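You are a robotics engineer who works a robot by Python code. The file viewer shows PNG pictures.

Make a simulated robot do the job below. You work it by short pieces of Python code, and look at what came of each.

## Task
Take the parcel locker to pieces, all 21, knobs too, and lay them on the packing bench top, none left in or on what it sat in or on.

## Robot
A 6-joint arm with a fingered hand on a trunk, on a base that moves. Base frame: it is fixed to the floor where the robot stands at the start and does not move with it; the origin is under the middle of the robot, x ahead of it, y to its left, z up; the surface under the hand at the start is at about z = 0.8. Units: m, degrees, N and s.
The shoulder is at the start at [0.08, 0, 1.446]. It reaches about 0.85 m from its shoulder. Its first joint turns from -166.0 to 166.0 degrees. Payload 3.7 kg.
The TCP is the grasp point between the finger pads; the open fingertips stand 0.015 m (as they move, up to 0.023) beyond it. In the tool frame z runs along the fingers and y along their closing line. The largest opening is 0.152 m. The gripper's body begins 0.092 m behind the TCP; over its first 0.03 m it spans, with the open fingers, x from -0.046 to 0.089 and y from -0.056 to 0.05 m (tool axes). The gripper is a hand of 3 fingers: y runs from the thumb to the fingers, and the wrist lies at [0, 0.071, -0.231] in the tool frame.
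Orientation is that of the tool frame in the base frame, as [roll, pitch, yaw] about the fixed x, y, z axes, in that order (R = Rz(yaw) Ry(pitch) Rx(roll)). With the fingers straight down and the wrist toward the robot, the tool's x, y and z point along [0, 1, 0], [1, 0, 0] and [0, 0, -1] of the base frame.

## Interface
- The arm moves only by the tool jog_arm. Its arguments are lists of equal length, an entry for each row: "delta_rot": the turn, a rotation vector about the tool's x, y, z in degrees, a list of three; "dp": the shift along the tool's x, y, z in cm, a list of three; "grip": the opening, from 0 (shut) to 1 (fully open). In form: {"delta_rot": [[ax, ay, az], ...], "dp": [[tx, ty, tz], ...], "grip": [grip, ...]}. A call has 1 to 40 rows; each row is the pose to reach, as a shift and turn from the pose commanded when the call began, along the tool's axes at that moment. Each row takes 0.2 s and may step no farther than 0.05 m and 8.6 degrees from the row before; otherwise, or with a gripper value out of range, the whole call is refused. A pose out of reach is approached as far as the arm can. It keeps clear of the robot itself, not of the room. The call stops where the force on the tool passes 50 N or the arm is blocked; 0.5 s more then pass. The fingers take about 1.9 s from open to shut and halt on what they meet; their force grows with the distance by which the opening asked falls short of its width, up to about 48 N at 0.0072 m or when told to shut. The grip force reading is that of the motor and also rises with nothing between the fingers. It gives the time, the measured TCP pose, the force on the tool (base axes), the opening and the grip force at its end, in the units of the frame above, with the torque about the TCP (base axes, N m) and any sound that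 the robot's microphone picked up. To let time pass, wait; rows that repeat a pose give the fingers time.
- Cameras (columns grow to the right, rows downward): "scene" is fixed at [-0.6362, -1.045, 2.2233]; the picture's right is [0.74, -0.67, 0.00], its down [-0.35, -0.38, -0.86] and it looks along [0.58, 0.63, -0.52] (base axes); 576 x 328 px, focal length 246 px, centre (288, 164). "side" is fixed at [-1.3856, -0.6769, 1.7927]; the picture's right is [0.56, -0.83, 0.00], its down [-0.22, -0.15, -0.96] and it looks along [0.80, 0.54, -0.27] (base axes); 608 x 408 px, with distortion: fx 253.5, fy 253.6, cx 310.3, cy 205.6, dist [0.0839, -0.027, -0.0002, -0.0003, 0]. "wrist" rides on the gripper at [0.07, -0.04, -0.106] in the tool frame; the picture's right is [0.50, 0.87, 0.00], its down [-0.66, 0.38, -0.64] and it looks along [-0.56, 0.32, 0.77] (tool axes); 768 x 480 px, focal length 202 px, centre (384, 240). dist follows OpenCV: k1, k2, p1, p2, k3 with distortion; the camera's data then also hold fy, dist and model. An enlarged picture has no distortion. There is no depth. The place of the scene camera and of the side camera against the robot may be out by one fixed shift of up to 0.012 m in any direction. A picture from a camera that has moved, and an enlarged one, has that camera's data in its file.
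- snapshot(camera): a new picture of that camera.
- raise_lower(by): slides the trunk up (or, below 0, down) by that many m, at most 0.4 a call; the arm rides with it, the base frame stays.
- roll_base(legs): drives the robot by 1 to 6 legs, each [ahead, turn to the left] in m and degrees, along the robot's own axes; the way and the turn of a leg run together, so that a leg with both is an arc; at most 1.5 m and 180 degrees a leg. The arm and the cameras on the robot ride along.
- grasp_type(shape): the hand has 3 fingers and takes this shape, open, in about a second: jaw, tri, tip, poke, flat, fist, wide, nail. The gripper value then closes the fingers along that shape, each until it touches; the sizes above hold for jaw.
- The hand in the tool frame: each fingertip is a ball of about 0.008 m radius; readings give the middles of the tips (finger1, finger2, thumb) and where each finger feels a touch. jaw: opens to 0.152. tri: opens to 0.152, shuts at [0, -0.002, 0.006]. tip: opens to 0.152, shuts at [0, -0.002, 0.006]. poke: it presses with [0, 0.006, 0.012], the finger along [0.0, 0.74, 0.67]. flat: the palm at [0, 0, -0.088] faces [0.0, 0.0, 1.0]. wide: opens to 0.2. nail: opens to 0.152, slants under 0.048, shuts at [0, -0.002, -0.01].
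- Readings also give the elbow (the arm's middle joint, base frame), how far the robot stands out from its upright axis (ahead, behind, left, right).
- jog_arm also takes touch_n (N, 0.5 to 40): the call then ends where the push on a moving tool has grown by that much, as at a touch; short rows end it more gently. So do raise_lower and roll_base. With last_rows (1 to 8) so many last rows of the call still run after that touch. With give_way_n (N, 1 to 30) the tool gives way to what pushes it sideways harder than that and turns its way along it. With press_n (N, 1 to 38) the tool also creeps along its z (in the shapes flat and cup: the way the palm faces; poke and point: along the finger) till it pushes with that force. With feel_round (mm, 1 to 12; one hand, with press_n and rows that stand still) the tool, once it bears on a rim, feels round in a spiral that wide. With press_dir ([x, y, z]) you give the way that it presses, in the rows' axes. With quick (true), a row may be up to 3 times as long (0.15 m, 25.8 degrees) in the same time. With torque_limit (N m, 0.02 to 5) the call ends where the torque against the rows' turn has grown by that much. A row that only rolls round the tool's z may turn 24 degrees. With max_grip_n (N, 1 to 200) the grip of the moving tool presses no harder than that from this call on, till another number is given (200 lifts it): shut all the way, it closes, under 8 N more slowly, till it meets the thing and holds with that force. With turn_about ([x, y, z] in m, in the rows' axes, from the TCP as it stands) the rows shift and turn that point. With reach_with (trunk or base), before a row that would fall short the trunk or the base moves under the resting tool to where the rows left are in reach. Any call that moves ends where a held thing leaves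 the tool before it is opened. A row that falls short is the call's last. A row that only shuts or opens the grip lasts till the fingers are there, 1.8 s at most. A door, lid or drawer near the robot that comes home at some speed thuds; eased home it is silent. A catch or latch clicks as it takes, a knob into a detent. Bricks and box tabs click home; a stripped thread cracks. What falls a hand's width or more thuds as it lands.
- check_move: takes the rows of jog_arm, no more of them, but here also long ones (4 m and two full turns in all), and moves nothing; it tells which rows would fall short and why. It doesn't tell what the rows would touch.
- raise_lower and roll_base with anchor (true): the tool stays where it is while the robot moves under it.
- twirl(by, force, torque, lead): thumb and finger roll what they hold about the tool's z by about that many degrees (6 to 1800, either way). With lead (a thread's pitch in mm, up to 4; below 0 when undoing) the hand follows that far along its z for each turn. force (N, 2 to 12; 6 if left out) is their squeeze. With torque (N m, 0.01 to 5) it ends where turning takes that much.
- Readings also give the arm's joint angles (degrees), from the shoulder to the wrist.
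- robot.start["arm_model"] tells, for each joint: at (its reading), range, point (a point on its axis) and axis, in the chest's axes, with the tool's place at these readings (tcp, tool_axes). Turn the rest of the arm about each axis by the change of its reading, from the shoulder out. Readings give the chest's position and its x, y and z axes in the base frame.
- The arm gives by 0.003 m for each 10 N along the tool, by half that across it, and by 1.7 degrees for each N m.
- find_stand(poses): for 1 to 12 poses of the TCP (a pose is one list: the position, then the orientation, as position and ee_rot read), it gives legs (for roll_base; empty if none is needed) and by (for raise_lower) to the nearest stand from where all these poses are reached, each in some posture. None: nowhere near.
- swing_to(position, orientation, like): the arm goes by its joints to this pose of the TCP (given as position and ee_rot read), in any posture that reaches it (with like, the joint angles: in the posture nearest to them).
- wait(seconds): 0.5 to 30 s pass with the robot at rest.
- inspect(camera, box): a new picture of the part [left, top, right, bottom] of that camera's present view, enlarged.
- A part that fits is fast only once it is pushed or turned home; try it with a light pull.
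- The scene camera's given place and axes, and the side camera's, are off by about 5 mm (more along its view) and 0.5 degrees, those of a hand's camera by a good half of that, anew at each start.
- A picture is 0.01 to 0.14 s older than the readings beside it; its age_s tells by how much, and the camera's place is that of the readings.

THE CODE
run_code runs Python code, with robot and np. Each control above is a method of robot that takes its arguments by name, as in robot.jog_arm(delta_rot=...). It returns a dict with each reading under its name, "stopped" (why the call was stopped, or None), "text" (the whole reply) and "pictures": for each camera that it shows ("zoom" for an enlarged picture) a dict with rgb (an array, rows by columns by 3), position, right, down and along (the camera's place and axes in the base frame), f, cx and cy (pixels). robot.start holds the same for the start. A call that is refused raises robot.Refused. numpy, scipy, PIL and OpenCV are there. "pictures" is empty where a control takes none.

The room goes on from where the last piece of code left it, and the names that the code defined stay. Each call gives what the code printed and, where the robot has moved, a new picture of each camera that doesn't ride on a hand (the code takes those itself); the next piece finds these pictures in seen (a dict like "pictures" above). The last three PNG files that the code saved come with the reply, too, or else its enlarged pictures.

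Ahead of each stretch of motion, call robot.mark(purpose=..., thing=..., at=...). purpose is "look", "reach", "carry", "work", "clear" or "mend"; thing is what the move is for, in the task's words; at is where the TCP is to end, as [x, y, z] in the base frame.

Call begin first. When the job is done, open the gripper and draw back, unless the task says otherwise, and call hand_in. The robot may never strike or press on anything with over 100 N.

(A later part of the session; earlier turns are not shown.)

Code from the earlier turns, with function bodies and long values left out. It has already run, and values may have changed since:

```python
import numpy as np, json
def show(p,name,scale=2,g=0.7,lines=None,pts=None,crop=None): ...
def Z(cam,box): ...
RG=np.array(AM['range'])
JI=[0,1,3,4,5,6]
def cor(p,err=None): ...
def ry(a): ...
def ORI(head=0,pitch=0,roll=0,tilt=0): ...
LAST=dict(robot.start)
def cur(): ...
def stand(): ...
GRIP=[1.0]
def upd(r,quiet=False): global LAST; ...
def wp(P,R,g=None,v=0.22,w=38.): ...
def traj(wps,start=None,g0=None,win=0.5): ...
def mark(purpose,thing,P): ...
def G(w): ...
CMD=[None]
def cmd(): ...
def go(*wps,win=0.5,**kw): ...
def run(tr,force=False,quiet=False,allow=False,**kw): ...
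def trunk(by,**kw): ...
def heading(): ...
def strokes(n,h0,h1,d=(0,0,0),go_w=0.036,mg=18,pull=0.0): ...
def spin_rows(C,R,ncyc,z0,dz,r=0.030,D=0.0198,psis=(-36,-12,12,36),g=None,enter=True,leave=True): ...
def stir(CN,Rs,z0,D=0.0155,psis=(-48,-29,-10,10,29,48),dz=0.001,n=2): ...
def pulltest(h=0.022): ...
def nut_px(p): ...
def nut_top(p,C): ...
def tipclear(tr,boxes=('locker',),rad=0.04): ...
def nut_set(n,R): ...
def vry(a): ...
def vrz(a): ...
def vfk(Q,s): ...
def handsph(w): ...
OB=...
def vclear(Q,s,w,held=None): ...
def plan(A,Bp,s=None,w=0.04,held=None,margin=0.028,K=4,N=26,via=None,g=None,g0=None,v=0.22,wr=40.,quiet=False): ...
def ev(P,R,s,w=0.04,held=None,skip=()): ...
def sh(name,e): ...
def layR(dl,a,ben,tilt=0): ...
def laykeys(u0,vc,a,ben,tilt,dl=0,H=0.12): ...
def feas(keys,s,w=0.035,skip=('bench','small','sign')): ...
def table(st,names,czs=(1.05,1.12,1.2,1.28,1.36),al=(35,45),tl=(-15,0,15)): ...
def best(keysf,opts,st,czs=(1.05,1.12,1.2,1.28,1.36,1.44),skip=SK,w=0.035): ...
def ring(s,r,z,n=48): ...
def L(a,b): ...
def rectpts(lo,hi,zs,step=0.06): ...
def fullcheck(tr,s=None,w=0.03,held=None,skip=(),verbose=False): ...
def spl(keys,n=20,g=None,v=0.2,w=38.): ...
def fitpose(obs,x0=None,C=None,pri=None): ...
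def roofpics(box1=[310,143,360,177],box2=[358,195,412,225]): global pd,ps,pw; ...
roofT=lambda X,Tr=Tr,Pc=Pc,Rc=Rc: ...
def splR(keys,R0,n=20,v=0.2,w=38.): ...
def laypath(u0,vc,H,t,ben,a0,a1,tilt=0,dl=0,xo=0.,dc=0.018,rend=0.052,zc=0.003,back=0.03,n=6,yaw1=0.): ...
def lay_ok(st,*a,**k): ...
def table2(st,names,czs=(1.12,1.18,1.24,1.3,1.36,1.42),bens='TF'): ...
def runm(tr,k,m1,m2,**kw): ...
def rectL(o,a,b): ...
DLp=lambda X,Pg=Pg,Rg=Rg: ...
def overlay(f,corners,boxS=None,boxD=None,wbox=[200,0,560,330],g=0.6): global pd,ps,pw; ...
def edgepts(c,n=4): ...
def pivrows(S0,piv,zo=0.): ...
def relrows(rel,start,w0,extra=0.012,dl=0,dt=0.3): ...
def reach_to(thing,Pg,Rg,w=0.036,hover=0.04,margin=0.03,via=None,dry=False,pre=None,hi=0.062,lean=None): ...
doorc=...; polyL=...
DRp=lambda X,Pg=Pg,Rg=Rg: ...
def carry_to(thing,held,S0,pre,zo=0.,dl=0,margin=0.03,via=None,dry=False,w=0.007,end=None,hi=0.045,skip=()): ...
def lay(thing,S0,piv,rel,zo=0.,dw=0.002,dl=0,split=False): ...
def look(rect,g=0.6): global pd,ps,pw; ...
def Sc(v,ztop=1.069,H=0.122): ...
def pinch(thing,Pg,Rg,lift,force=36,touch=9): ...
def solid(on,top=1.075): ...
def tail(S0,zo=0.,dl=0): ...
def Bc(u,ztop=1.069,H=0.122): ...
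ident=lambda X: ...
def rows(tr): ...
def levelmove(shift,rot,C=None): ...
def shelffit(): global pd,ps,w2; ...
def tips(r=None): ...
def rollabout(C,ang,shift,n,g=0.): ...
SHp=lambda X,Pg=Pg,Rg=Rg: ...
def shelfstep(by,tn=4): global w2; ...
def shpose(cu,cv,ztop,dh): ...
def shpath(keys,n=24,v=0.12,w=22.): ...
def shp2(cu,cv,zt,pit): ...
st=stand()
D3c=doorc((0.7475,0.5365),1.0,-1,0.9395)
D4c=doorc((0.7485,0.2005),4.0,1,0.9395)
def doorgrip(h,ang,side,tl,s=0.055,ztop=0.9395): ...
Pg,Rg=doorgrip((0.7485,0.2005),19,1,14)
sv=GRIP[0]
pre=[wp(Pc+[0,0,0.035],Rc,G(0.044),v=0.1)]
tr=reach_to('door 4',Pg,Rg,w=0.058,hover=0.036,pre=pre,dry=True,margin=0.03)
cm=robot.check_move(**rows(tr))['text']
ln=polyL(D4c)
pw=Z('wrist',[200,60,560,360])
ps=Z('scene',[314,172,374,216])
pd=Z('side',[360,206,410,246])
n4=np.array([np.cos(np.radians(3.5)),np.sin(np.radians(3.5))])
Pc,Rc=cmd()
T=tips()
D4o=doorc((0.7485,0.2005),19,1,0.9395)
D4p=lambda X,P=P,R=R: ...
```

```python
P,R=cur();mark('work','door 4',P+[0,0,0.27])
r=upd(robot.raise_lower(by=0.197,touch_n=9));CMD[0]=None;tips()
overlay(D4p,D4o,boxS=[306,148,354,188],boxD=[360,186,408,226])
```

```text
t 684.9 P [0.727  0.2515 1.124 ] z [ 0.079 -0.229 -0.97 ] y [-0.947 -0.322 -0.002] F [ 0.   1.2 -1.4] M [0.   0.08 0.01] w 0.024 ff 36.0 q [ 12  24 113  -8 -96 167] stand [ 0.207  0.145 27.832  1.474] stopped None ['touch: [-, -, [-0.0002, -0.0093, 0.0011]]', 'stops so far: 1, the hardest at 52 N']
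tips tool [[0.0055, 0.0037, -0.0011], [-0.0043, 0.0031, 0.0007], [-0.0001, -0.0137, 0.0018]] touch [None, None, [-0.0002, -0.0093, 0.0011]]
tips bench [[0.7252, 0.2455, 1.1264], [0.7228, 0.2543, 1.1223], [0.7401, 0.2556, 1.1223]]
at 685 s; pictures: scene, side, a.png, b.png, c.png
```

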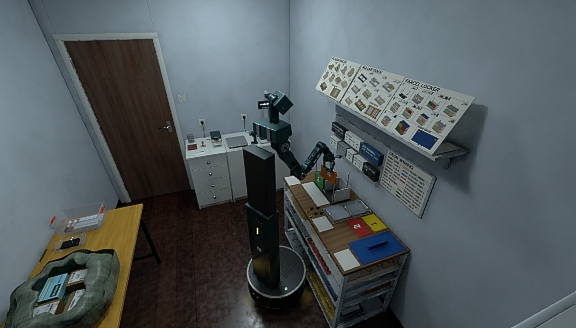

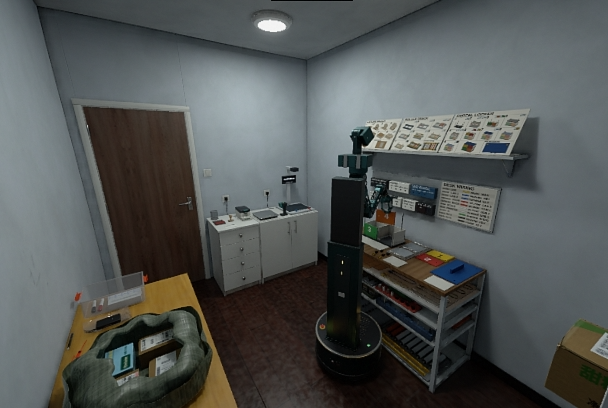

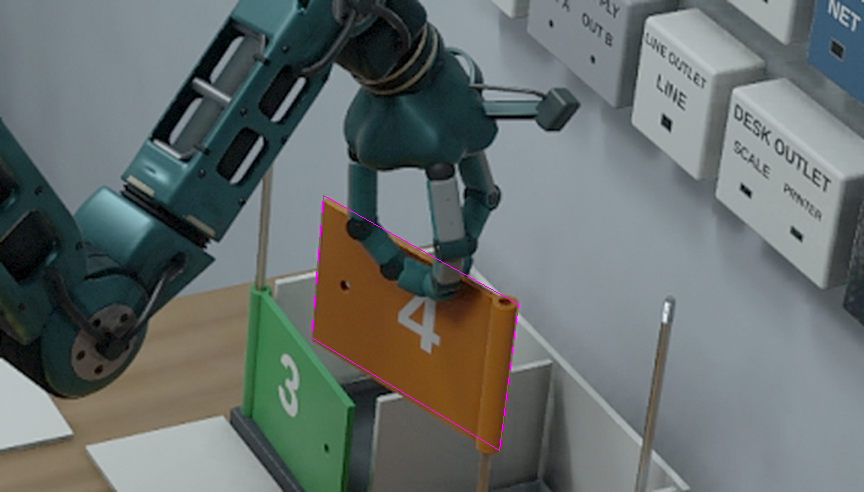

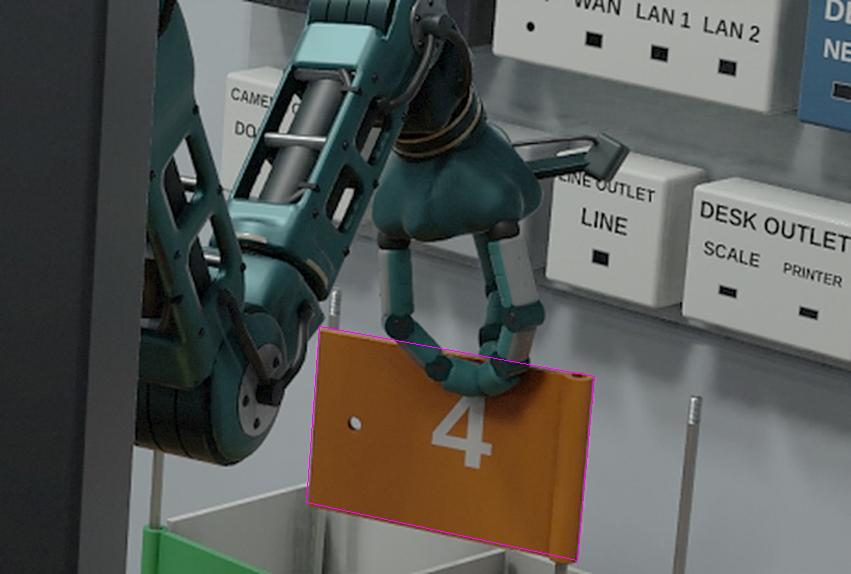

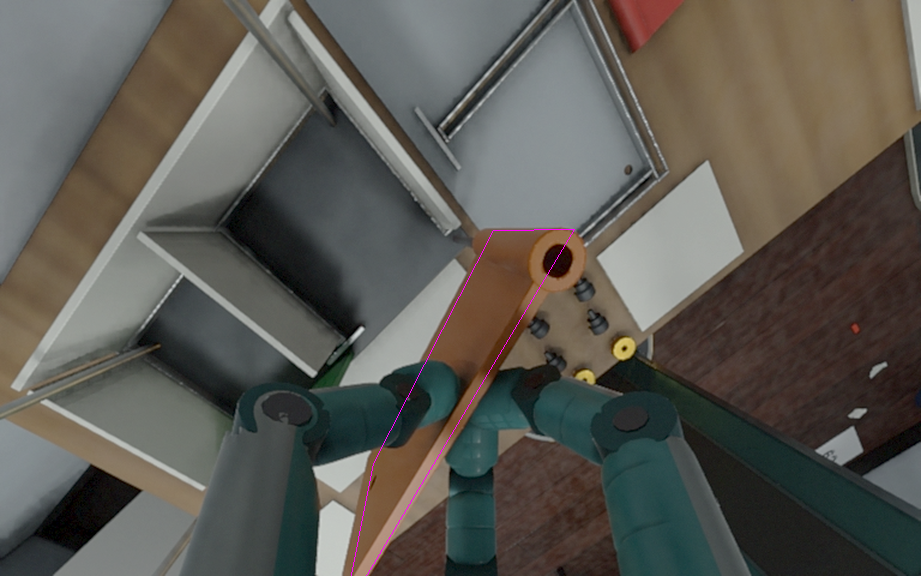

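```python
st=stand();Pc,Rc=cur()
H4=np.array([D4p(x) for x in edgepts(D4o,5)]+[D4p((0.7485,0.2005,z)) for z in (0.825,0.88,0.935)])
lift=traj([wp(Pc+[0,0,0.068],Rc,v=0.03)],start=(Pc,Rc),win=0.2)
fullcheck(lift,w=0.01,held=H4,skip=('rodFR',))
S0,piv,rel=laypath(0.628,-0.1215,0.1175,0.005,'T',35,47,14,xo=0.024,dc=0.018,rend=0.042,back=0.028,zc=0.0045)
# where the door would stand at S0 and at the end of the pivot
for nm,(P,R) in (('S0',S0[:2]),('end',piv[-1][:2])): print(nm,np.round([P+R@D4p(c) for c in D4o],4).tolist())
A1=(Pc+[0,0,0.068],Rc);dz=0.125
B1=(S0[0]+[-0.006,0,0.03+dz],S0[1])
pre=[wp(A1[0]+[0,-0.012,0.004],Rc,v=0.1)]
wps=plan((pre[-1][0],Rc),B1,w=0.01,held=H4,margin=0.03,via=((0.72,0.0,1.12),ORI(-70,20,0,10)))
trc=traj(pre+wps,start=A1);fullcheck(trc,w=0.01,held=H4,verbose=True)
```

```text
n 13 dmax 0.398 jm 5 clr 0.073 ('lower', np.int64(30)) @ 0 own 0.125 step [0 1 0 0 1 0]
S0 [[0.6503, -0.2091, 0.8703], [0.6502, -0.0341, 0.8695], [0.7464, -0.0343, 0.8021], [0.7466, -0.2093, 0.8029]]
end [[0.6394, -0.2091, 0.8396], [0.639, -0.0341, 0.8389], [0.7192, -0.0343, 0.7529], [0.7195, -0.2093, 0.7537]]
plan cost 3.31 len 0.39 clr 0.013 (rodFR, sphere 31, at 0) own 0.093 zmax 1.196
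[0.727 0.248 1.193] [  13   33  117   -8 -108  165] d 0.381 clr 0.011 ('rodFR', np.int64(30)) col 0.124 jm 7(4)
[0.723 0.238 1.194] [  14   33  118   -8 -109  162] d 0.376 clr 0.011 ('rodFR', np.int64(31)) col 0.121 jm 6(4)
[0.716 0.222 1.193] [  14   31  121   -8 -110  156] d 0.366 clr 0.017 ('rodFR', np.int64(31)) col 0.115 jm 5(4)
[0.709 0.205 1.188] [  15   29  123   -7 -111  148] d 0.355 clr 0.030 ('rodFR', np.int64(32)) col 0.110 jm 4(4)
[0.704 0.189 1.182] [  16   26  125   -6 -111  140] d 0.346 clr 0.042 ('rodFR', np.int64(32)) col 0.105 jm 4(4)
[0.702 0.172 1.174] [  18   23  127   -3 -110  132] d 0.339 clr 0.059 ('rodFR', np.int64(32)) col 0.103 jm 5(4)
[0.701 0.156 1.165] [  21   20  128    0 -109  123] d 0.334 clr 0.077 ('rodFR', np.int64(32)) col 0.104 jm 6(4)
[0.7   0.141 1.155] [  23   17  129    3 -108  115] d 0.330 clr 0.082 ('rodFR', np.int64(12)) col 0.107 jm 7(4)
[0.7   0.126 1.146] [  27   15  130    7 -107  106] d 0.328 clr 0.078 ('rodFR', np.int64(14)) col 0.112 jm 8(4)
[0.7   0.11  1.137] [  30   12  130   10 -107   97] d 0.328 clr 0.078 ('rodFR', np.int64(13)) col 0.119 jm 8(4)
[0.699 0.095 1.128] [  34   10  129   13 -107   87] d 0.330 clr 0.078 ('rodFR', np.int64(13)) col 0.127 jm 8(4)
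[0.699 0.079 1.119] [  38    9  129   15 -107   77] d 0.333 clr 0.083 ('rodFR', np.int64(13)) col 0.136 jm 8(4)
[0.698 0.064 1.11 ] [  42    8  127   17 -108   67] d 0.337 clr 0.094 ('rodFR', np.int64(13)) col 0.130 jm 7(4)
[0.696 0.048 1.101] [  46    7  126   19 -108   56] d 0.344 clr 0.108 ('rodFR', np.int64(13)) col 0.122 jm 7(4)
[0.694 0.033 1.092] [  50    6  124   21 -109   45] d 0.351 clr 0.115 ('rodFR', np.int64(5)) col 0.116 jm 6(4)
[0.692 0.018 1.083] [  55    6  122   22 -110   33] d 0.361 clr 0.121 ('rodFR', np.int64(5)) col 0.111 jm 5(4)
[0.69  0.002 1.074] [  59    6  119   22 -111   20] d 0.373 clr 0.135 ('rodFR', np.int64(5)) col 0.107 jm 4(4)
[ 0.686 -0.013  1.065] [  64    7  116   23 -111    8] d 0.387 clr 0.153 ('rodFR', np.int64(25)) col 0.104 jm 4(4)
[ 0.682 -0.029  1.057] [  68    8  112   22 -111   -5] d 0.402 clr 0.155 ('d2', np.int64(34)) col 0.102 jm 4(4)
[ 0.678 -0.044  1.049] [  72   10  107   22 -111  -17] d 0.419 clr 0.150 ('d2', np.int64(15)) col 0.099 jm 4(4)
[ 0.672 -0.06   1.041] [  76   12  102   21 -110  -29] d 0.437 clr 0.144 ('d2', np.int64(15)) col 0.097 jm 5(4)
[ 0.667 -0.075  1.033] [  79   15   97   20 -109  -41] d 0.456 clr 0.140 ('d2', np.int64(15)) col 0.094 jm 6(4)
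[ 0.661 -0.088  1.027] [  81   18   92   19 -108  -51] d 0.474 clr 0.137 ('d2', np.int64(15)) col 0.093 jm 7(4)
[ 0.658 -0.096  1.023] [  82   20   88   19 -107  -58] d 0.486 clr 0.135 ('d2', np.int64(34)) col 0.094 jm 8(4)
[ 0.656 -0.099  1.022] [  83   20   87   18 -107  -60] d 0.490 clr 0.134 ('d2', np.int64(30)) col 0.094 jm 8(4)
n 25 dmax 0.490 jm 4 clr 0.011 ('rodFR', np.int64(30)) @ 0 own 0.093 step [ 5  3  5  3  1 12]
at 685 s; pictures: none, as the robot has not moved
```

```python
S0,piv,rel=laypath(0.6255,-0.124,0.1175,0.005,'T',35,47,14,xo=0.024,dc=0.018,rend=0.042,back=0.028,zc=0.0045)
r=run(lift,allow=True,touch_n=9)
assert not r['stopped']
A1=cmd();B1=(S0[0]+[-0.006,0,0.03+dz],S0[1])
pre=[wp(A1[0]+[0,-0.012,0.004],A1[1],v=0.1)]
wps=plan((pre[-1][0],A1[1]),B1,w=0.01,held=H4,margin=0.03,via=((0.72,0.0,1.12),ORI(-70,20,0,10)))
trc=traj(pre+wps,start=A1);fullcheck(trc,w=0.01,held=H4)
cm=robot.check_move(**rows(trc))['text'];print(cm[:100]);assert cm.startswith('every')
mark('carry','door 4',piv[-1][0])
r=run(trc)
r=trunk(-dz)
overlay(D4p,D4o,wbox=[180,0,580,330])
```

```text
rows 13 OK lo [  13   25  113   -9 -108  165] hi [ 13  33 117  -8 -96 167] step [0 1 0 0 1 0] dmax 0.398 clr 0.174 h5/boxes @ 0
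t 688.5 P [0.7269 0.2524 1.1919] z [ 0.08 -0.23 -0.97] y [-0.947 -0.322 -0.002] F [ 0.4 -1.  -1.9] M [-0.05 -0.    0.  ] w 0.0239 ff 36.2 q [  12   33  117   -9 -108  165] stand [ 0.207  0.145 27.832  1.474] stopped None ['touch: [-, -, [-0.0001, -0.0088, 0.0029]]', "joints allow a turn about the tool's z of: [10.0, -30.0]", 'stops so far: 1, the hardest at 52 N']
plan cost 3.33 len 0.40 clr 0.013 (rodFR, sphere 31, at 0) own 0.092 zmax 1.196
n 25 dmax 0.490 jm 4 clr 0.010 ('rodFR', np.int64(30)) @ 0 own 0.092 step [ 5  3  6  3  1 12]
every row is in reach
fingertips at the last pose, as now bent (base frame): [[0.57, -0.337, 1.027],
rows 25 OK lo [  13    6   86   -9 -111  -60] hi [  83   33  130   23 -107  165] step [ 5  3  6  3  1 12] dmax 0.490 clr 0.092 elbow/column @ 22
t 694.1 P [ 0.6552 -0.1041  1.0221] z [ 0.791  0.24  -0.562] y [0.579 0.002 0.815] F [-0.   0.1 -1. ] M [0.02 0.02 0.  ] w 0.0237 ff 36.7 q [  83   20   86   18 -107  -60] stand [ 0.207  0.144 27.832  1.474] stopped None ['touch: [-, -, [-0.0003, -0.0079, 0.0021]]', "joints allow a turn about the tool's z of: [20.0, -100.0]", 'stops so far: 1, the hardest at 52 N']
t 696.1 P [ 0.6555 -0.1029  0.899 ] z [ 0.791  0.24  -0.562] y [0.579 0.002 0.815] F [-0.3 -0.1 -0.9] M [0.   0.02 0.02] w 0.0237 ff 35.9 q [  83   20   86   18 -106  -61] stand [ 0.207  0.144 27.832  1.356] stopped None ['touch: [-, -, [-0.0014, -0.0079, 0.0022]]', 'stops so far: 1, the hardest at 52 N']
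at 696 s; pictures: scene, side, a.png, b.png, c.png
```

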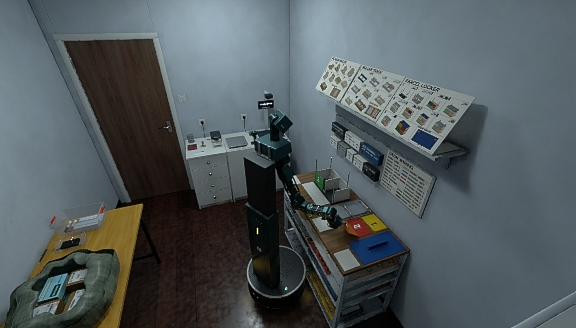

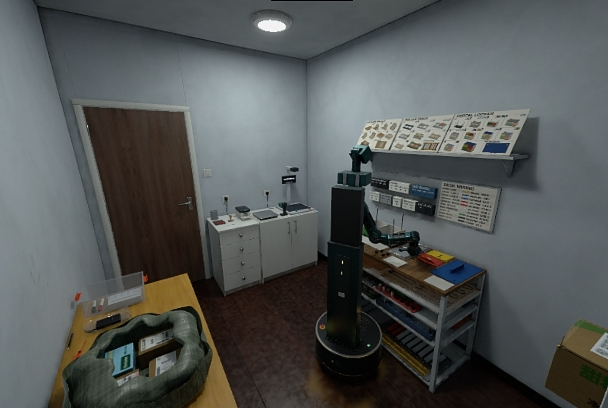

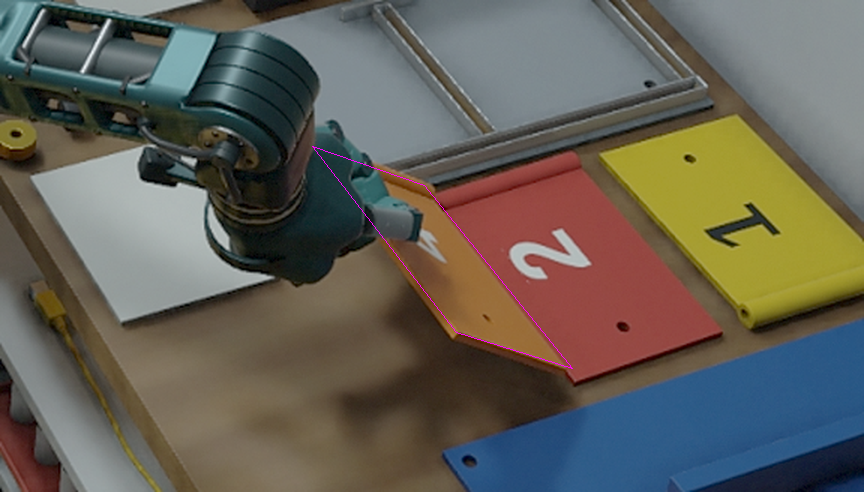

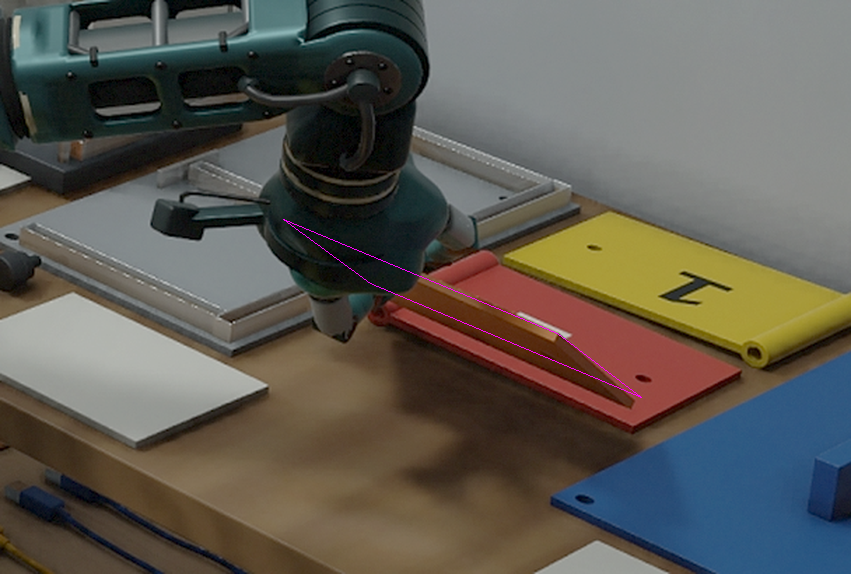

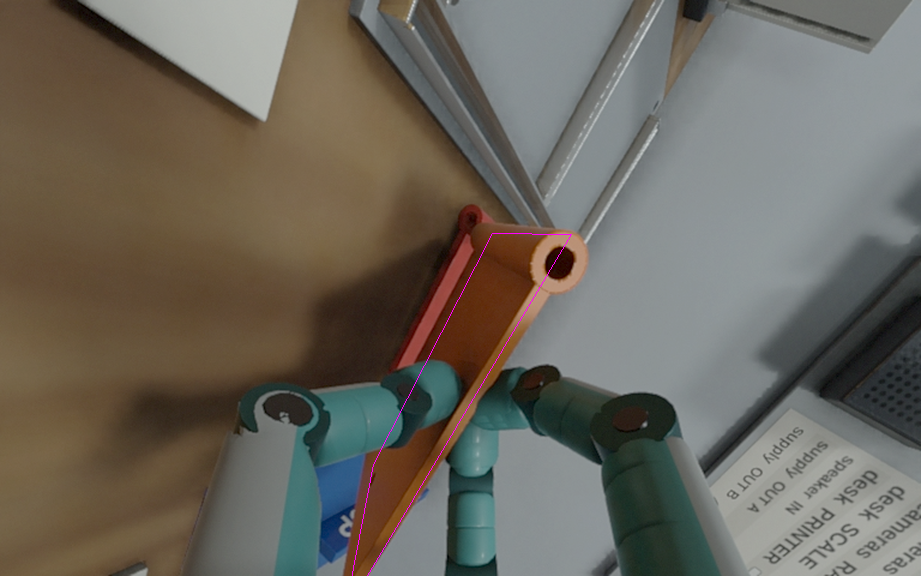

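```python
zo=0.005
tr=traj(tail(S0,zo),start=cmd());r=run(tr)
print(np.round([cur()[0]+cur()[1]@D4p(c) for c in D4o],4).tolist())
r=lay('door 4',S0,piv,rel,zo=zo,dw=0.)
look((0.6255,0.743,-0.2115,-0.0365))
```

```text
rows 5 OK lo [  83   20   80   18 -105  -62] hi [  83   20   85   18 -101  -61] step [0 0 2 0 2 0] dmax 0.509 clr 0.078 h0/bench @ 4
t 697.5 P [ 0.6592 -0.1008  0.8743] z [ 0.794  0.245 -0.557] y [0.573 0.008 0.82 ] F [ 0.3 -0.5  0.8] M [ 0.04 -0.05  0.01] w 0.0237 ff 35.7 q [  83   20   80   18 -100  -62] stand [ 0.207  0.144 27.832  1.356] stopped None ['touch: [-, -, [-0.0001, -0.0101, 0.0014]]', "joints allow a turn about the tool's z of: [240.0, -100.0]", 'stops so far: 1, the hardest at 52 N']
[[0.6479, -0.211, 0.8782], [0.6465, -0.0361, 0.8765], [0.7428, -0.0359, 0.8092], [0.7442, -0.2109, 0.8109]]
rows 9 OK lo [  79   21   72    9 -102  -62] hi [  82   23   79   17 -101  -60] step [0 1 1 1 0 0] dmax 0.532 clr 0.055 h0/bench @ 8
t 699.8 P [ 0.6475 -0.1006  0.8329] z [ 0.674  0.251 -0.694] y [0.717 0.002 0.697] F [ 0.5 -0.3  1. ] M [ 0.   -0.06  0.  ] w 0.0209 ff 0.1 q [  80   23   72    9 -102  -60] stand [ 0.207  0.144 27.832  1.355] stopped None ['touch: [-, [-0.0134, 0.0014, 0.014], [0.0011, -0.0189, -0.0014]]', "joints allow a turn about the tool's z of: [240.0, -110.0]", 'stops so far: 1, the hardest at 52 N']
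: [[0.0136, 0.0078, 0.0054], [-0.012, 0.0068, 0.0038], [0.0004, -0.0217, 0.0066]]
touch: [-, [-0.0134, 0.0014, 0.014], [0.0011, -0.0189, -0.0014]]

rows 9 OK lo [  79   22   71    8 -106  -60] hi [  81   24   77    9 -102  -59] step [0 0 1 0 1 0] dmax 0.532 clr 0.056 h0/bench @ 0
t 701.9 P [ 0.6359 -0.1005  0.8478] z [ 0.656  0.241 -0.715] y [ 0.737 -0.002  0.676] F [ 0.5 -0.7  0. ] M [ 0.01  0.01 -0.04] w 0.0668 ff 0.1 q [  80   22   77    8 -107  -60] stand [ 0.207  0.144 27.832  1.356] stopped None ["joints allow a turn about the tool's z of: [20.0, -110.0]", 'stops so far: 1, the hardest at 52 N']
at 702 s; pictures: scene, side, a.png, b.png, c.png
```

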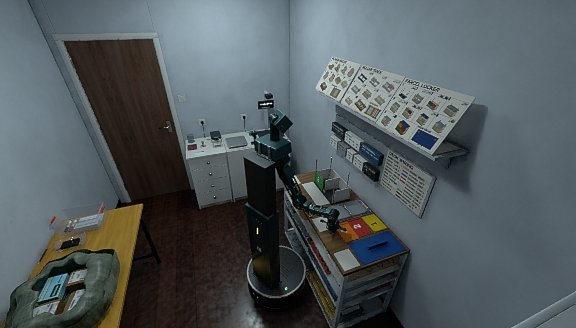

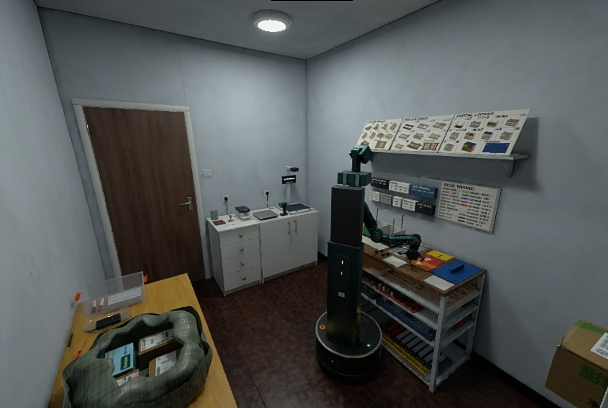

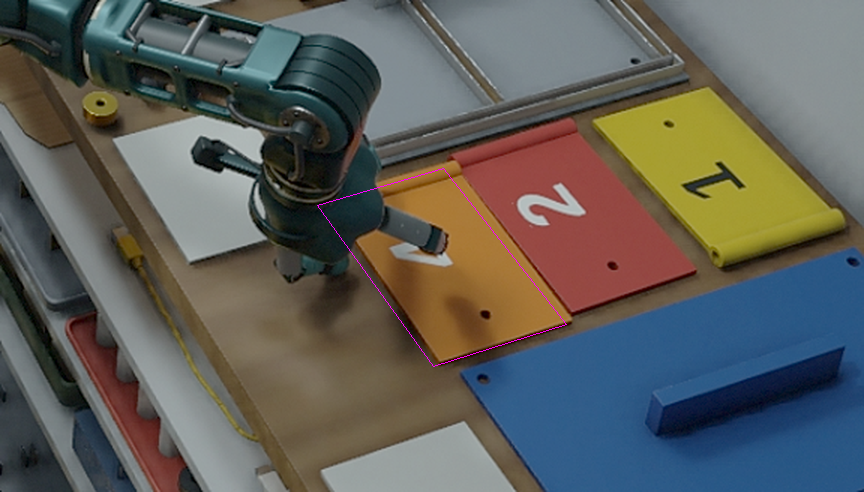

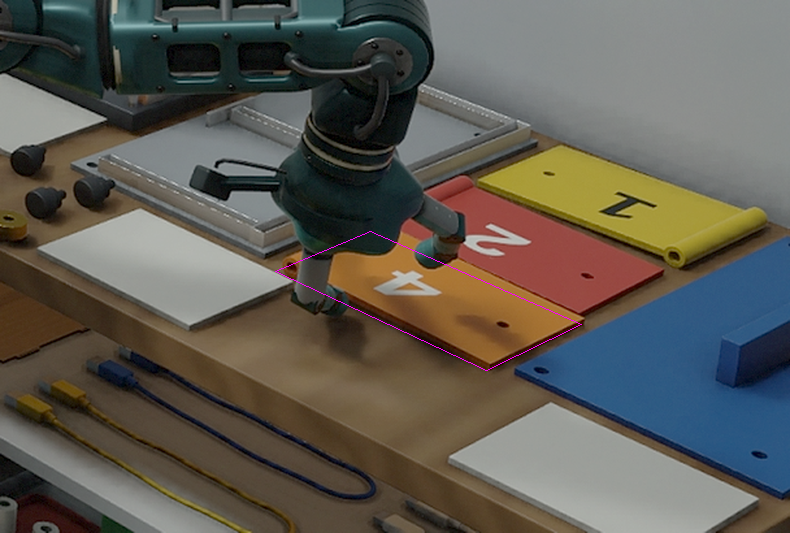

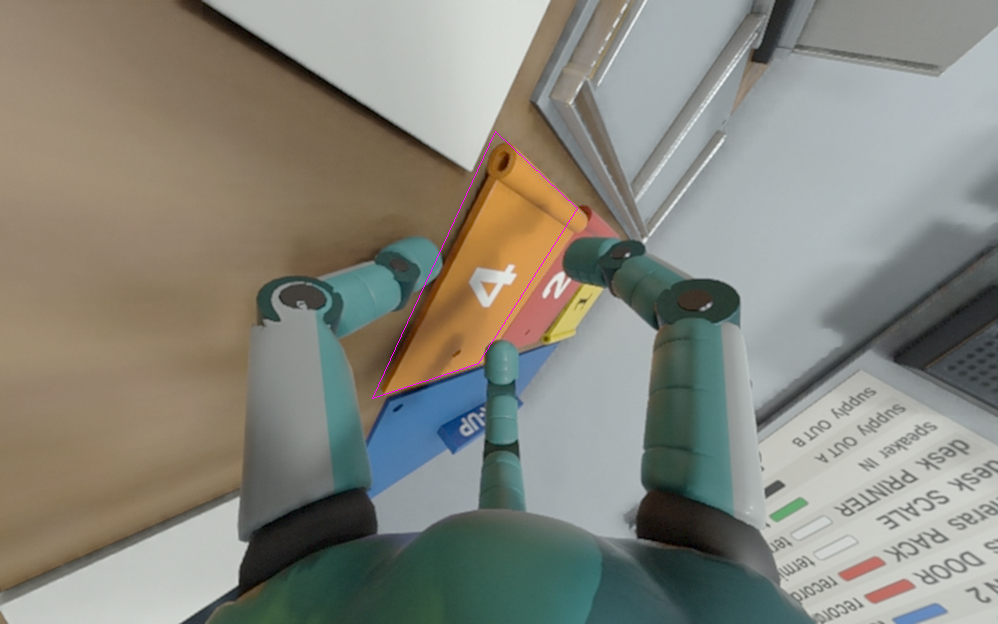

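```python
OB['d4']=([0.628,-0.212,0.8],[0.748,-0.035,0.82]);st=stand()
for tl in (-12,-16,-20):
    Pg,Rg=doorgrip((0.7475,0.5365),2,-1,tl)
    e1=ev(Pg,Rg,st,0.036,skip=('lower',));e2=ev(Pg+[0,0,0.265],Rg,(*st[:3],1.476),0.01,skip=('lower',))
    print(tl,np.round(Pg,4),np.round(e1['q']),'%.3f'%e1['d'],'%.3f'%e1['clr'],e1['what'],'|',np.round(e2['q']),'jm %.0f %.0f'%(e1['jm'],e2['jm']))
Pg,Rg=doorgrip((0.7475,0.5365),2,-1,-13)
Pc,Rc=cmd();pre=[wp(Pc+[-0.006,0.004,0.03],Rc,G(0.06),v=0.12)]
tr=reach_to('door 3',Pg,Rg,w=0.036,hover=0.036,pre=pre,dry=True,margin=0.03)
fullcheck(tr,w=0.04,verbose=True)
```

```text
-12 [0.7406 0.4817 0.9275] [  -5.   32.   80.  -14.  -73. -141.] 0.509 0.019 ('rodFL', np.int64(10)) | [  -5.   44.   93.  -14.  -97. -147.] jm 31 18
-16 [0.7406 0.4817 0.9275] [  -4.   31.   82.  -11.  -72. -141.] 0.502 0.020 ('rodFL', np.int64(11)) | [  -4.   42.   95.  -10.  -96. -146.] jm 31 19
-20 [0.7406 0.4817 0.9275] [  -2.   29.   84.   -7.  -70. -141.] 0.497 0.021 ('rodFL', np.int64(9)) | [  -2.   40.   97.   -7.  -94. -144.] jm 31 21
plan cost 5.05 len 0.74 clr 0.025 (rodFL, sphere 10, at 25) own 0.102 zmax 1.089
n 25 dmax 0.514 jm 1 clr 0.006 ('d4', np.int64(12)) @ 0 own 0.104 step [4 3 4 2 4 4]
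[ 0.635 -0.1    0.853] [  80   22   78    8 -108  -60] d 0.514 clr 0.006 ('d4', np.int64(12)) col 0.104 jm 7(4)
[ 0.635 -0.097  0.866] [  80   22   82    9 -110  -60] d 0.505 clr 0.016 ('d4', np.int64(12)) col 0.104 jm 5(4)
[ 0.642 -0.087  0.884] [  79   22   85    9 -113  -61] d 0.494 clr 0.031 ('d4', np.int64(12)) col 0.107 jm 2(4)
[ 0.658 -0.072  0.9  ] [  76   23   87    9 -114  -65] d 0.487 clr 0.046 ('d4', np.int64(12)) col 0.116 jm 1(4)
[ 0.678 -0.055  0.915] [  73   24   88    8 -113  -68] d 0.484 clr 0.061 ('d4', np.int64(12)) col 0.127 jm 2(4)
[ 0.697 -0.038  0.931] [  70   25   89    8 -113  -72] d 0.482 clr 0.076 ('d4', np.int64(12)) col 0.140 jm 2(4)
[ 0.716 -0.02   0.948] [  67   28   89    7 -113  -76] d 0.482 clr 0.093 ('d4', np.int64(12)) col 0.155 jm 2(4)
[ 0.736 -0.001  0.965] [  63   30   89    7 -113  -80] d 0.483 clr 0.111 ('shelf', np.int64(12)) col 0.171 jm 2(4)
[0.755 0.02  0.983] [  60   33   88    6 -113  -84] d 0.484 clr 0.129 ('shelf', np.int64(12)) col 0.189 jm 2(4)
[0.772 0.041 1.001] [  56   35   88    5 -113  -87] d 0.486 clr 0.120 ('rodFR', np.int64(6)) col 0.208 jm 2(4)
[0.788 0.065 1.02 ] [  52   38   87    3 -113  -91] d 0.488 clr 0.099 ('rodFR', np.int64(6)) col 0.227 jm 2(4)
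[0.802 0.09  1.038] [  48   41   87    2 -114  -95] d 0.490 clr 0.079 ('rodFR', np.int64(6)) col 0.246 jm 1(4)
[0.813 0.117 1.055] [  45   44   86    0 -113  -99] d 0.491 clr 0.060 ('rodFR', np.int64(8)) col 0.264 jm 2(4)
[0.821 0.145 1.069] [  41   46   86   -2 -113 -103] d 0.492 clr 0.041 ('rodFR', np.int64(8)) col 0.280 jm 2(4)
[0.826 0.175 1.08 ] [  37   47   86   -4 -113 -107] d 0.491 clr 0.028 ('rodFR', np.int64(8)) col 0.293 jm 2(4)
[0.827 0.206 1.086] [  33   48   87   -5 -112 -111] d 0.490 clr 0.027 ('rodFR', np.int64(8)) col 0.304 jm 3(4)
[0.825 0.236 1.087] [  29   48   87   -7 -111 -115] d 0.487 clr 0.033 ('rodFR', np.int64(8)) col 0.312 jm 4(4)
[0.819 0.266 1.083] [  25   47   89   -8 -109 -119] d 0.483 clr 0.030 ('rodR', np.int64(13)) col 0.317 jm 6(4)
[0.811 0.296 1.075] [  21   45   90   -9 -107 -123] d 0.479 clr 0.034 ('rodR', np.int64(13)) col 0.319 jm 8(4)
[0.801 0.324 1.064] [  17   43   91  -10 -104 -127] d 0.475 clr 0.047 ('rodFR', np.int64(5)) col 0.318 jm 11(4)
[0.79  0.351 1.052] [  13   41   92  -10 -101 -130] d 0.471 clr 0.046 ('rodFR', np.int64(5)) col 0.315 jm 14(4)
[0.779 0.377 1.038] [   9   39   93  -11  -98 -134] d 0.469 clr 0.057 ('rodFR', np.int64(5)) col 0.311 jm 17(4)
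[0.767 0.403 1.024] [   6   38   93  -11  -95 -137] d 0.469 clr 0.061 ('lower', np.int64(6)) col 0.305 jm 20(4)
[0.755 0.432 1.01 ] [   2   36   92  -12  -91 -140] d 0.472 clr 0.046 ('lower', np.int64(6)) col 0.299 jm 24(4)
[0.746 0.457 0.994] [  -2   35   90  -12  -86 -143] d 0.478 clr 0.031 ('lower', np.int64(6)) col 0.294 jm 29(4)
[0.741 0.473 0.978] [  -4   34   88  -13  -82 -144] d 0.485 clr 0.016 ('lower', np.int64(6)) col 0.290 jm 28(5)
[0.74  0.478 0.967] [  -5   34   86  -13  -80 -143] d 0.491 clr 0.006 ('lower', np.int64(6)) col 0.288 jm 29(5)
[0.741 0.479 0.964] [  -5   34   86  -13  -80 -143] d 0.493 clr 0.003 ('lower', np.int64(6)) col 0.287 jm 29(5)
n 28 dmax 0.514 jm 1 clr 0.003 ('lower', np.int64(6)) @ 27 own 0.104 step [4 3 4 2 4 4]
at 702 s; pictures: none, as the robot has not moved
```

```python
print(RG,JI)
import contextlib
@contextlib.contextmanager
def j6lim(x):
    sv=RG[JI[4],0];RG[JI[4],0]=x
    try: yield
    finally: RG[JI[4],0]=sv
Pc,Rc=cmd();pre=[wp(Pc+[0.0,0.004,0.026],ry(-5)@Rc,G(0.06),v=0.12)]
for via in (None,((0.68,0.2,0.98),ORI(90,30,0,0))):
    with j6lim(-108): tr=reach_to('door 3',Pg,Rg,w=0.036,hover=0.036,pre=pre,dry=True,margin=0.032,via=via)
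    fullcheck(tr,w=0.04,verbose=True)
```

```text
[[-164.  164.]
 [ -66.  124.]
 [   0.    0.]
 [   2.  147.]
 [-164.  164.]
 [-115.   55.]
 [-172.  172.]] [0, 1, 3, 4, 5, 6]
plan cost 5.12 len 0.74 clr 0.020 (d4, sphere 12, at 0) own 0.095 zmax 1.104
n 24 dmax 0.514 jm -1 clr 0.005 ('d4', np.int64(12)) @ 0 own 0.100 step [5 3 4 2 4 4]
[ 0.636 -0.1    0.854] [  81   22   79    9 -107  -60] d 0.514 clr 0.005 ('d4', np.int64(12)) col 0.102 jm 8(4)
[ 0.639 -0.095  0.867] [  81   21   82   11 -108  -61] d 0.504 clr 0.013 ('d4', np.int64(12)) col 0.100 jm 7(4)
[ 0.649 -0.084  0.885] [  80   20   86   12 -108  -63] d 0.492 clr 0.030 ('d4', np.int64(12)) col 0.101 jm 7(4)
[ 0.666 -0.067  0.903] [  77   21   88   13 -109  -67] d 0.484 clr 0.046 ('d4', np.int64(12)) col 0.108 jm 6(4)
[ 0.684 -0.05   0.92 ] [  74   22   90   13 -109  -71] d 0.478 clr 0.063 ('d4', np.int64(12)) col 0.117 jm 6(4)
[ 0.701 -0.032  0.937] [  72   23   92   13 -108  -75] d 0.474 clr 0.080 ('d4', np.int64(12)) col 0.128 jm 7(4)
[ 0.718 -0.015  0.955] [  69   24   93   13 -108  -79] d 0.470 clr 0.098 ('d4', np.int64(12)) col 0.140 jm 7(4)
[0.735 0.003 0.972] [  66   26   93   13 -108  -83] d 0.468 clr 0.117 ('shelf', np.int64(12)) col 0.153 jm 7(4)
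[0.751 0.022 0.99 ] [  62   28   94   13 -108  -87] d 0.467 clr 0.135 ('shelf', np.int64(12)) col 0.168 jm 7(4)
[0.766 0.042 1.008] [  59   31   94   12 -108  -91] d 0.466 clr 0.119 ('rodFR', np.int64(6)) col 0.184 jm 7(4)
[0.78  0.064 1.027] [  56   33   94   11 -108  -94] d 0.466 clr 0.100 ('rodFR', np.int64(6)) col 0.201 jm 7(4)
[0.793 0.086 1.045] [  52   36   94   10 -108  -98] d 0.466 clr 0.082 ('rodFR', np.int64(6)) col 0.219 jm 7(4)
[0.804 0.111 1.062] [  49   39   94    9 -108 -102] d 0.467 clr 0.064 ('rodFR', np.int64(6)) col 0.236 jm 7(4)
[0.813 0.137 1.078] [  45   41   94    8 -109 -106] d 0.467 clr 0.047 ('rodFR', np.int64(6)) col 0.253 jm 6(4)
[0.819 0.166 1.091] [  41   43   94    6 -109 -110] d 0.467 clr 0.034 ('rodFR', np.int64(8)) col 0.269 jm 6(4)
[0.822 0.196 1.099] [  37   44   94    5 -108 -114] d 0.467 clr 0.028 ('rodFR', np.int64(8)) col 0.283 jm 7(4)
[0.821 0.227 1.102] [  33   45   94    3 -107 -119] d 0.466 clr 0.031 ('rodFR', np.int64(8)) col 0.295 jm 8(4)
[0.817 0.26  1.098] [  28   44   95    1 -106 -123] d 0.464 clr 0.033 ('rodR', np.int64(14)) col 0.303 jm 9(4)
[0.809 0.293 1.089] [  23   43   95   -1 -104 -127] d 0.461 clr 0.036 ('rodR', np.int64(13)) col 0.308 jm 11(4)
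[0.798 0.327 1.074] [  19   42   96   -3 -102 -131] d 0.459 clr 0.053 ('rodFR', np.int64(5)) col 0.309 jm 13(4)
[0.786 0.36  1.056] [  14   39   96   -5  -99 -135] d 0.459 clr 0.052 ('rodFR', np.int64(5)) col 0.307 jm 16(4)
[0.772 0.393 1.036] [   8   37   96   -7  -95 -138] d 0.461 clr 0.070 ('rodFR', np.int64(5)) col 0.303 jm 20(4)
[0.758 0.426 1.016] [   3   36   94  -10  -91 -141] d 0.466 clr 0.052 ('lower', np.int64(6)) col 0.298 jm 24(4)
[0.747 0.455 0.997] [  -1   35   91  -11  -86 -143] d 0.475 clr 0.033 ('lower', np.int64(6)) col 0.294 jm 29(5)
[0.741 0.473 0.979] [  -4   34   88  -13  -82 -144] d 0.485 clr 0.016 ('lower', np.int64(6)) col 0.290 jm 28(5)
[0.74  0.478 0.968] [  -5   34   86  -13  -80 -143] d 0.491 clr 0.006 ('lower', np.int64(6)) col 0.288 jm 29(5)
[0.741 0.479 0.964] [  -5   34   86  -13  -80 -143] d 0.493 clr 0.003 ('lower', np.int64(6)) col 0.287 jm 29(5)
n 27 dmax 0.514 jm 6 clr 0.003 ('lower', np.int64(6)) @ 26 own 0.100 step [5 3 4 2 4 4]
plan cost 5.13 len 0.74 clr 0.020 (d4, sphere 12, at 0) own 0.095 zmax 1.100
n 25 dmax 0.514 jm -1 clr 0.005 ('d4', np.int64(12)) @ 0 own 0.100 step [5 3 4 2 4 4]
[ 0.636 -0.1    0.853] [  81   22   78    9 -107  -60] d 0.514 clr 0.005 ('d4', np.int64(12)) col 0.103 jm 8(4)
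[ 0.639 -0.096  0.866] [  81   21   82   11 -108  -61] d 0.504 clr 0.013 ('d4', np.int64(12)) col 0.100 jm 7(4)
[ 0.649 -0.085  0.884] [  80   20   86   12 -108  -63] d 0.492 clr 0.028 ('d4', np.int64(12)) col 0.101 jm 7(4)
[ 0.666 -0.068  0.901] [  77   20   89   12 -109  -66] d 0.483 clr 0.044 ('d4', np.int64(12)) col 0.108 jm 6(4)
[ 0.684 -0.051  0.917] [  74   21   91   12 -108  -69] d 0.477 clr 0.061 ('d4', np.int64(12)) col 0.117 jm 7(4)
[ 0.701 -0.034  0.933] [  71   22   92   12 -108  -73] d 0.471 clr 0.077 ('d4', np.int64(12)) col 0.128 jm 7(4)
[ 0.719 -0.017  0.95 ] [  68   24   94   11 -108  -76] d 0.467 clr 0.094 ('d4', np.int64(12)) col 0.139 jm 7(4)
[0.736 0.001 0.967] [  65   25   95   11 -108  -80] d 0.464 clr 0.112 ('shelf', np.int64(12)) col 0.152 jm 7(4)
[0.753 0.02  0.985] [  61   27   95   10 -108  -83] d 0.462 clr 0.131 ('shelf', np.int64(12)) col 0.167 jm 7(4)
[0.769 0.041 1.003] [  58   30   95    9 -108  -87] d 0.461 clr 0.120 ('rodFR', np.int64(6)) col 0.183 jm 7(4)
[0.784 0.062 1.021] [  55   32   95    8 -108  -91] d 0.461 clr 0.102 ('rodFR', np.int64(6)) col 0.200 jm 7(4)
[0.797 0.084 1.039] [  51   35   95    7 -108  -95] d 0.462 clr 0.084 ('rodFR', np.int64(6)) col 0.218 jm 7(4)
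[0.808 0.108 1.057] [  48   38   95    5 -108  -99] d 0.463 clr 0.067 ('rodFR', np.int64(6)) col 0.236 jm 7(4)
[0.817 0.134 1.073] [  44   40   95    4 -109 -103] d 0.464 clr 0.049 ('rodFR', np.int64(8)) col 0.254 jm 6(4)
[0.823 0.161 1.086] [  40   42   94    2 -109 -107] d 0.465 clr 0.035 ('rodFR', np.int64(8)) col 0.270 jm 6(4)
[0.826 0.19  1.095] [  36   44   94    0 -108 -112] d 0.465 clr 0.028 ('rodFR', np.int64(8)) col 0.284 jm 7(4)
[0.825 0.221 1.098] [  32   45   94   -1 -108 -116] d 0.465 clr 0.030 ('rodFR', np.int64(8)) col 0.295 jm 7(4)
[0.821 0.251 1.096] [  28   44   95   -3 -107 -120] d 0.464 clr 0.032 ('rodR', np.int64(14)) col 0.303 jm 8(4)
[0.813 0.281 1.088] [  24   44   95   -4 -105 -124] d 0.462 clr 0.033 ('rodR', np.int64(13)) col 0.308 jm 10(4)
[0.804 0.311 1.077] [  20   42   96   -5 -103 -128] d 0.460 clr 0.048 ('rodR', np.int64(13)) col 0.310 jm 12(4)
[0.792 0.341 1.063] [  15   40   96   -7 -101 -132] d 0.458 clr 0.048 ('rodFR', np.int64(5)) col 0.308 jm 14(4)
[0.78  0.37  1.047] [  11   38   96   -8  -98 -135] d 0.459 clr 0.054 ('rodFR', np.int64(5)) col 0.305 jm 17(4)
[0.767 0.4   1.029] [   7   37   95   -9  -94 -138] d 0.461 clr 0.065 ('lower', np.int64(6)) col 0.301 jm 21(4)
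[0.755 0.431 1.012] [   2   36   94  -11  -90 -141] d 0.467 clr 0.048 ('lower', np.int64(6)) col 0.297 jm 25(4)
[0.746 0.457 0.995] [  -2   35   91  -12  -86 -143] d 0.476 clr 0.031 ('lower', np.int64(6)) col 0.293 jm 29(5)
[0.741 0.474 0.978] [  -4   34   88  -13  -82 -144] d 0.485 clr 0.016 ('lower', np.int64(6)) col 0.290 jm 28(5)
[0.74  0.478 0.967] [  -5   34   86  -13  -80 -143] d 0.491 clr 0.006 ('lower', np.int64(6)) col 0.288 jm 29(5)
[0.741 0.479 0.964] [  -5   34   86  -13  -80 -143] d 0.493 clr 0.003 ('lower', np.int64(6)) col 0.287 jm 29(5)
n 28 dmax 0.514 jm 6 clr 0.003 ('lower', np.int64(6)) @ 27 own 0.100 step [5 3 4 2 4 4]
at 702 s; pictures: none, as the robot has not moved
```

```python
with j6lim(-109): tr=reach_to('door 3',Pg,Rg,w=0.036,hover=0.036,pre=pre,dry=True,margin=0.045)
es=[ev(P,R,stand(),0.04,skip=('d4','lower')) for P,R,g in tr]
print([(round(e['clr'],3),e['what'][0],int(e['jm'])) for e in es]);print(np.round([t[0] for t in tr[::3]],3))
cm=robot.check_move(**rows(tr))['text'];print(cm[:100])
if cm.startswith('every') and min(e['jm'] for e in es)>3 and min(e['clr'] for e in es[2:-4])>0.033:
    mark('reach','door 3',Pg);r=run(tr)
    ln=polyL(D3c)
    pw=Z('wrist',[200,60,560,360]);show(cor(pw),'c.png',1.2,g=0.6,lines=ln)
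    ps=Z('scene',[330,200,390,250]);show(cor(ps),'a.png',1.6,g=0.6,lines=rectL([0.495,-0.2475,0.806],[0.1175,0,0],[0,0.175,0]))
    pd=Z('side',[385,238,445,278]);show(cor(pd),'b.png',1.5,g=0.6,lines=rectL([0.495,-0.2475,0.806],[0.1175,0,0],[0,0.175,0]))
```

```text
plan cost 5.42 len 0.77 clr 0.020 (d4, sphere 12, at 0) own 0.095 zmax 1.127
n 25 dmax 0.514 jm 0 clr 0.005 ('d4', np.int64(12)) @ 0 own 0.100 step [5 2 4 2 4 4]
[(np.float64(0.016), 'bench', 8), (np.float64(0.029), 'bench', 7), (np.float64(0.047), 'bench', 6), (np.float64(0.066), 'bench', 6), (np.float64(0.08), 'shelf', 6), (np.float64(0.093), 'shelf', 6), (np.float64(0.109), 'shelf', 6), (np.float64(0.129), 'shelf', 7), (np.float64(0.14), 'rodFR', 7), (np.float64(0.121), 'rodFR', 7), (np.float64(0.102), 'rodFR', 7), (np.float64(0.083), 'rodFR', 6), (np.float64(0.064), 'rodFR', 6), (np.float64(0.05), 'rodFR', 6), (np.float64(0.043), 'rodFR', 6), (np.float64(0.042), 'rodFR', 6), (np.float64(0.043), 'rodFR', 7), (np.float64(0.046), 'rodR', 8), (np.float64(0.051), 'rodR', 10), (np.float64(0.058), 'rodFR', 12), (np.float64(0.05), 'rodFR', 14), (np.float64(0.056), 'rodFR', 17), (np.float64(0.076), 'rodFR', 20), (np.float64(0.054), 'rodFL', 24), (np.float64(0.032), 'rodFL', 28), (np.float64(0.023), 'rodFL', 28), (np.float64(0.021), 'rodFL', 28), (np.float64(0.021), 'rodFL', 28)]
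[[ 0.636 -0.1    0.853]
 [ 0.666 -0.069  0.905]
 [ 0.719 -0.019  0.964]
 [ 0.769  0.039  1.027]
 [ 0.806  0.11   1.089]
 [ 0.819  0.195  1.124]
 [ 0.806  0.284  1.109]
 [ 0.776  0.373  1.057]
 [ 0.745  0.458  0.996]
 [ 0.741  0.479  0.964]]
every row is in reach
fingertips at the last pose, as now bent (base frame): [[0.834, 0.142, 0.951],
rows 28 OK lo [  -5   20   78  -13 -109 -144] hi [ 81  42 103  13 -80 -60] step [5 2 4 2 4 4] dmax 0.514 clr 0.066 h0/locker @ 27
t 707.9 P [0.7432 0.4795 0.9652] z [ 0.006  0.225 -0.974] y [-0.999  0.035  0.002] F [0.3 0.  0.4] M [-0.01  0.02  0.02] w 0.0372 ff 0.2 q [  -4   34   86  -13  -80 -143] stand [ 0.207  0.144 27.832  1.356] stopped None ["joints allow a turn about the tool's z of: [80.0, -20.0]", 'stops so far: 1, the hardest at 52 N']
at 708 s; pictures: scene, side, c.png, a.png, b.png
```

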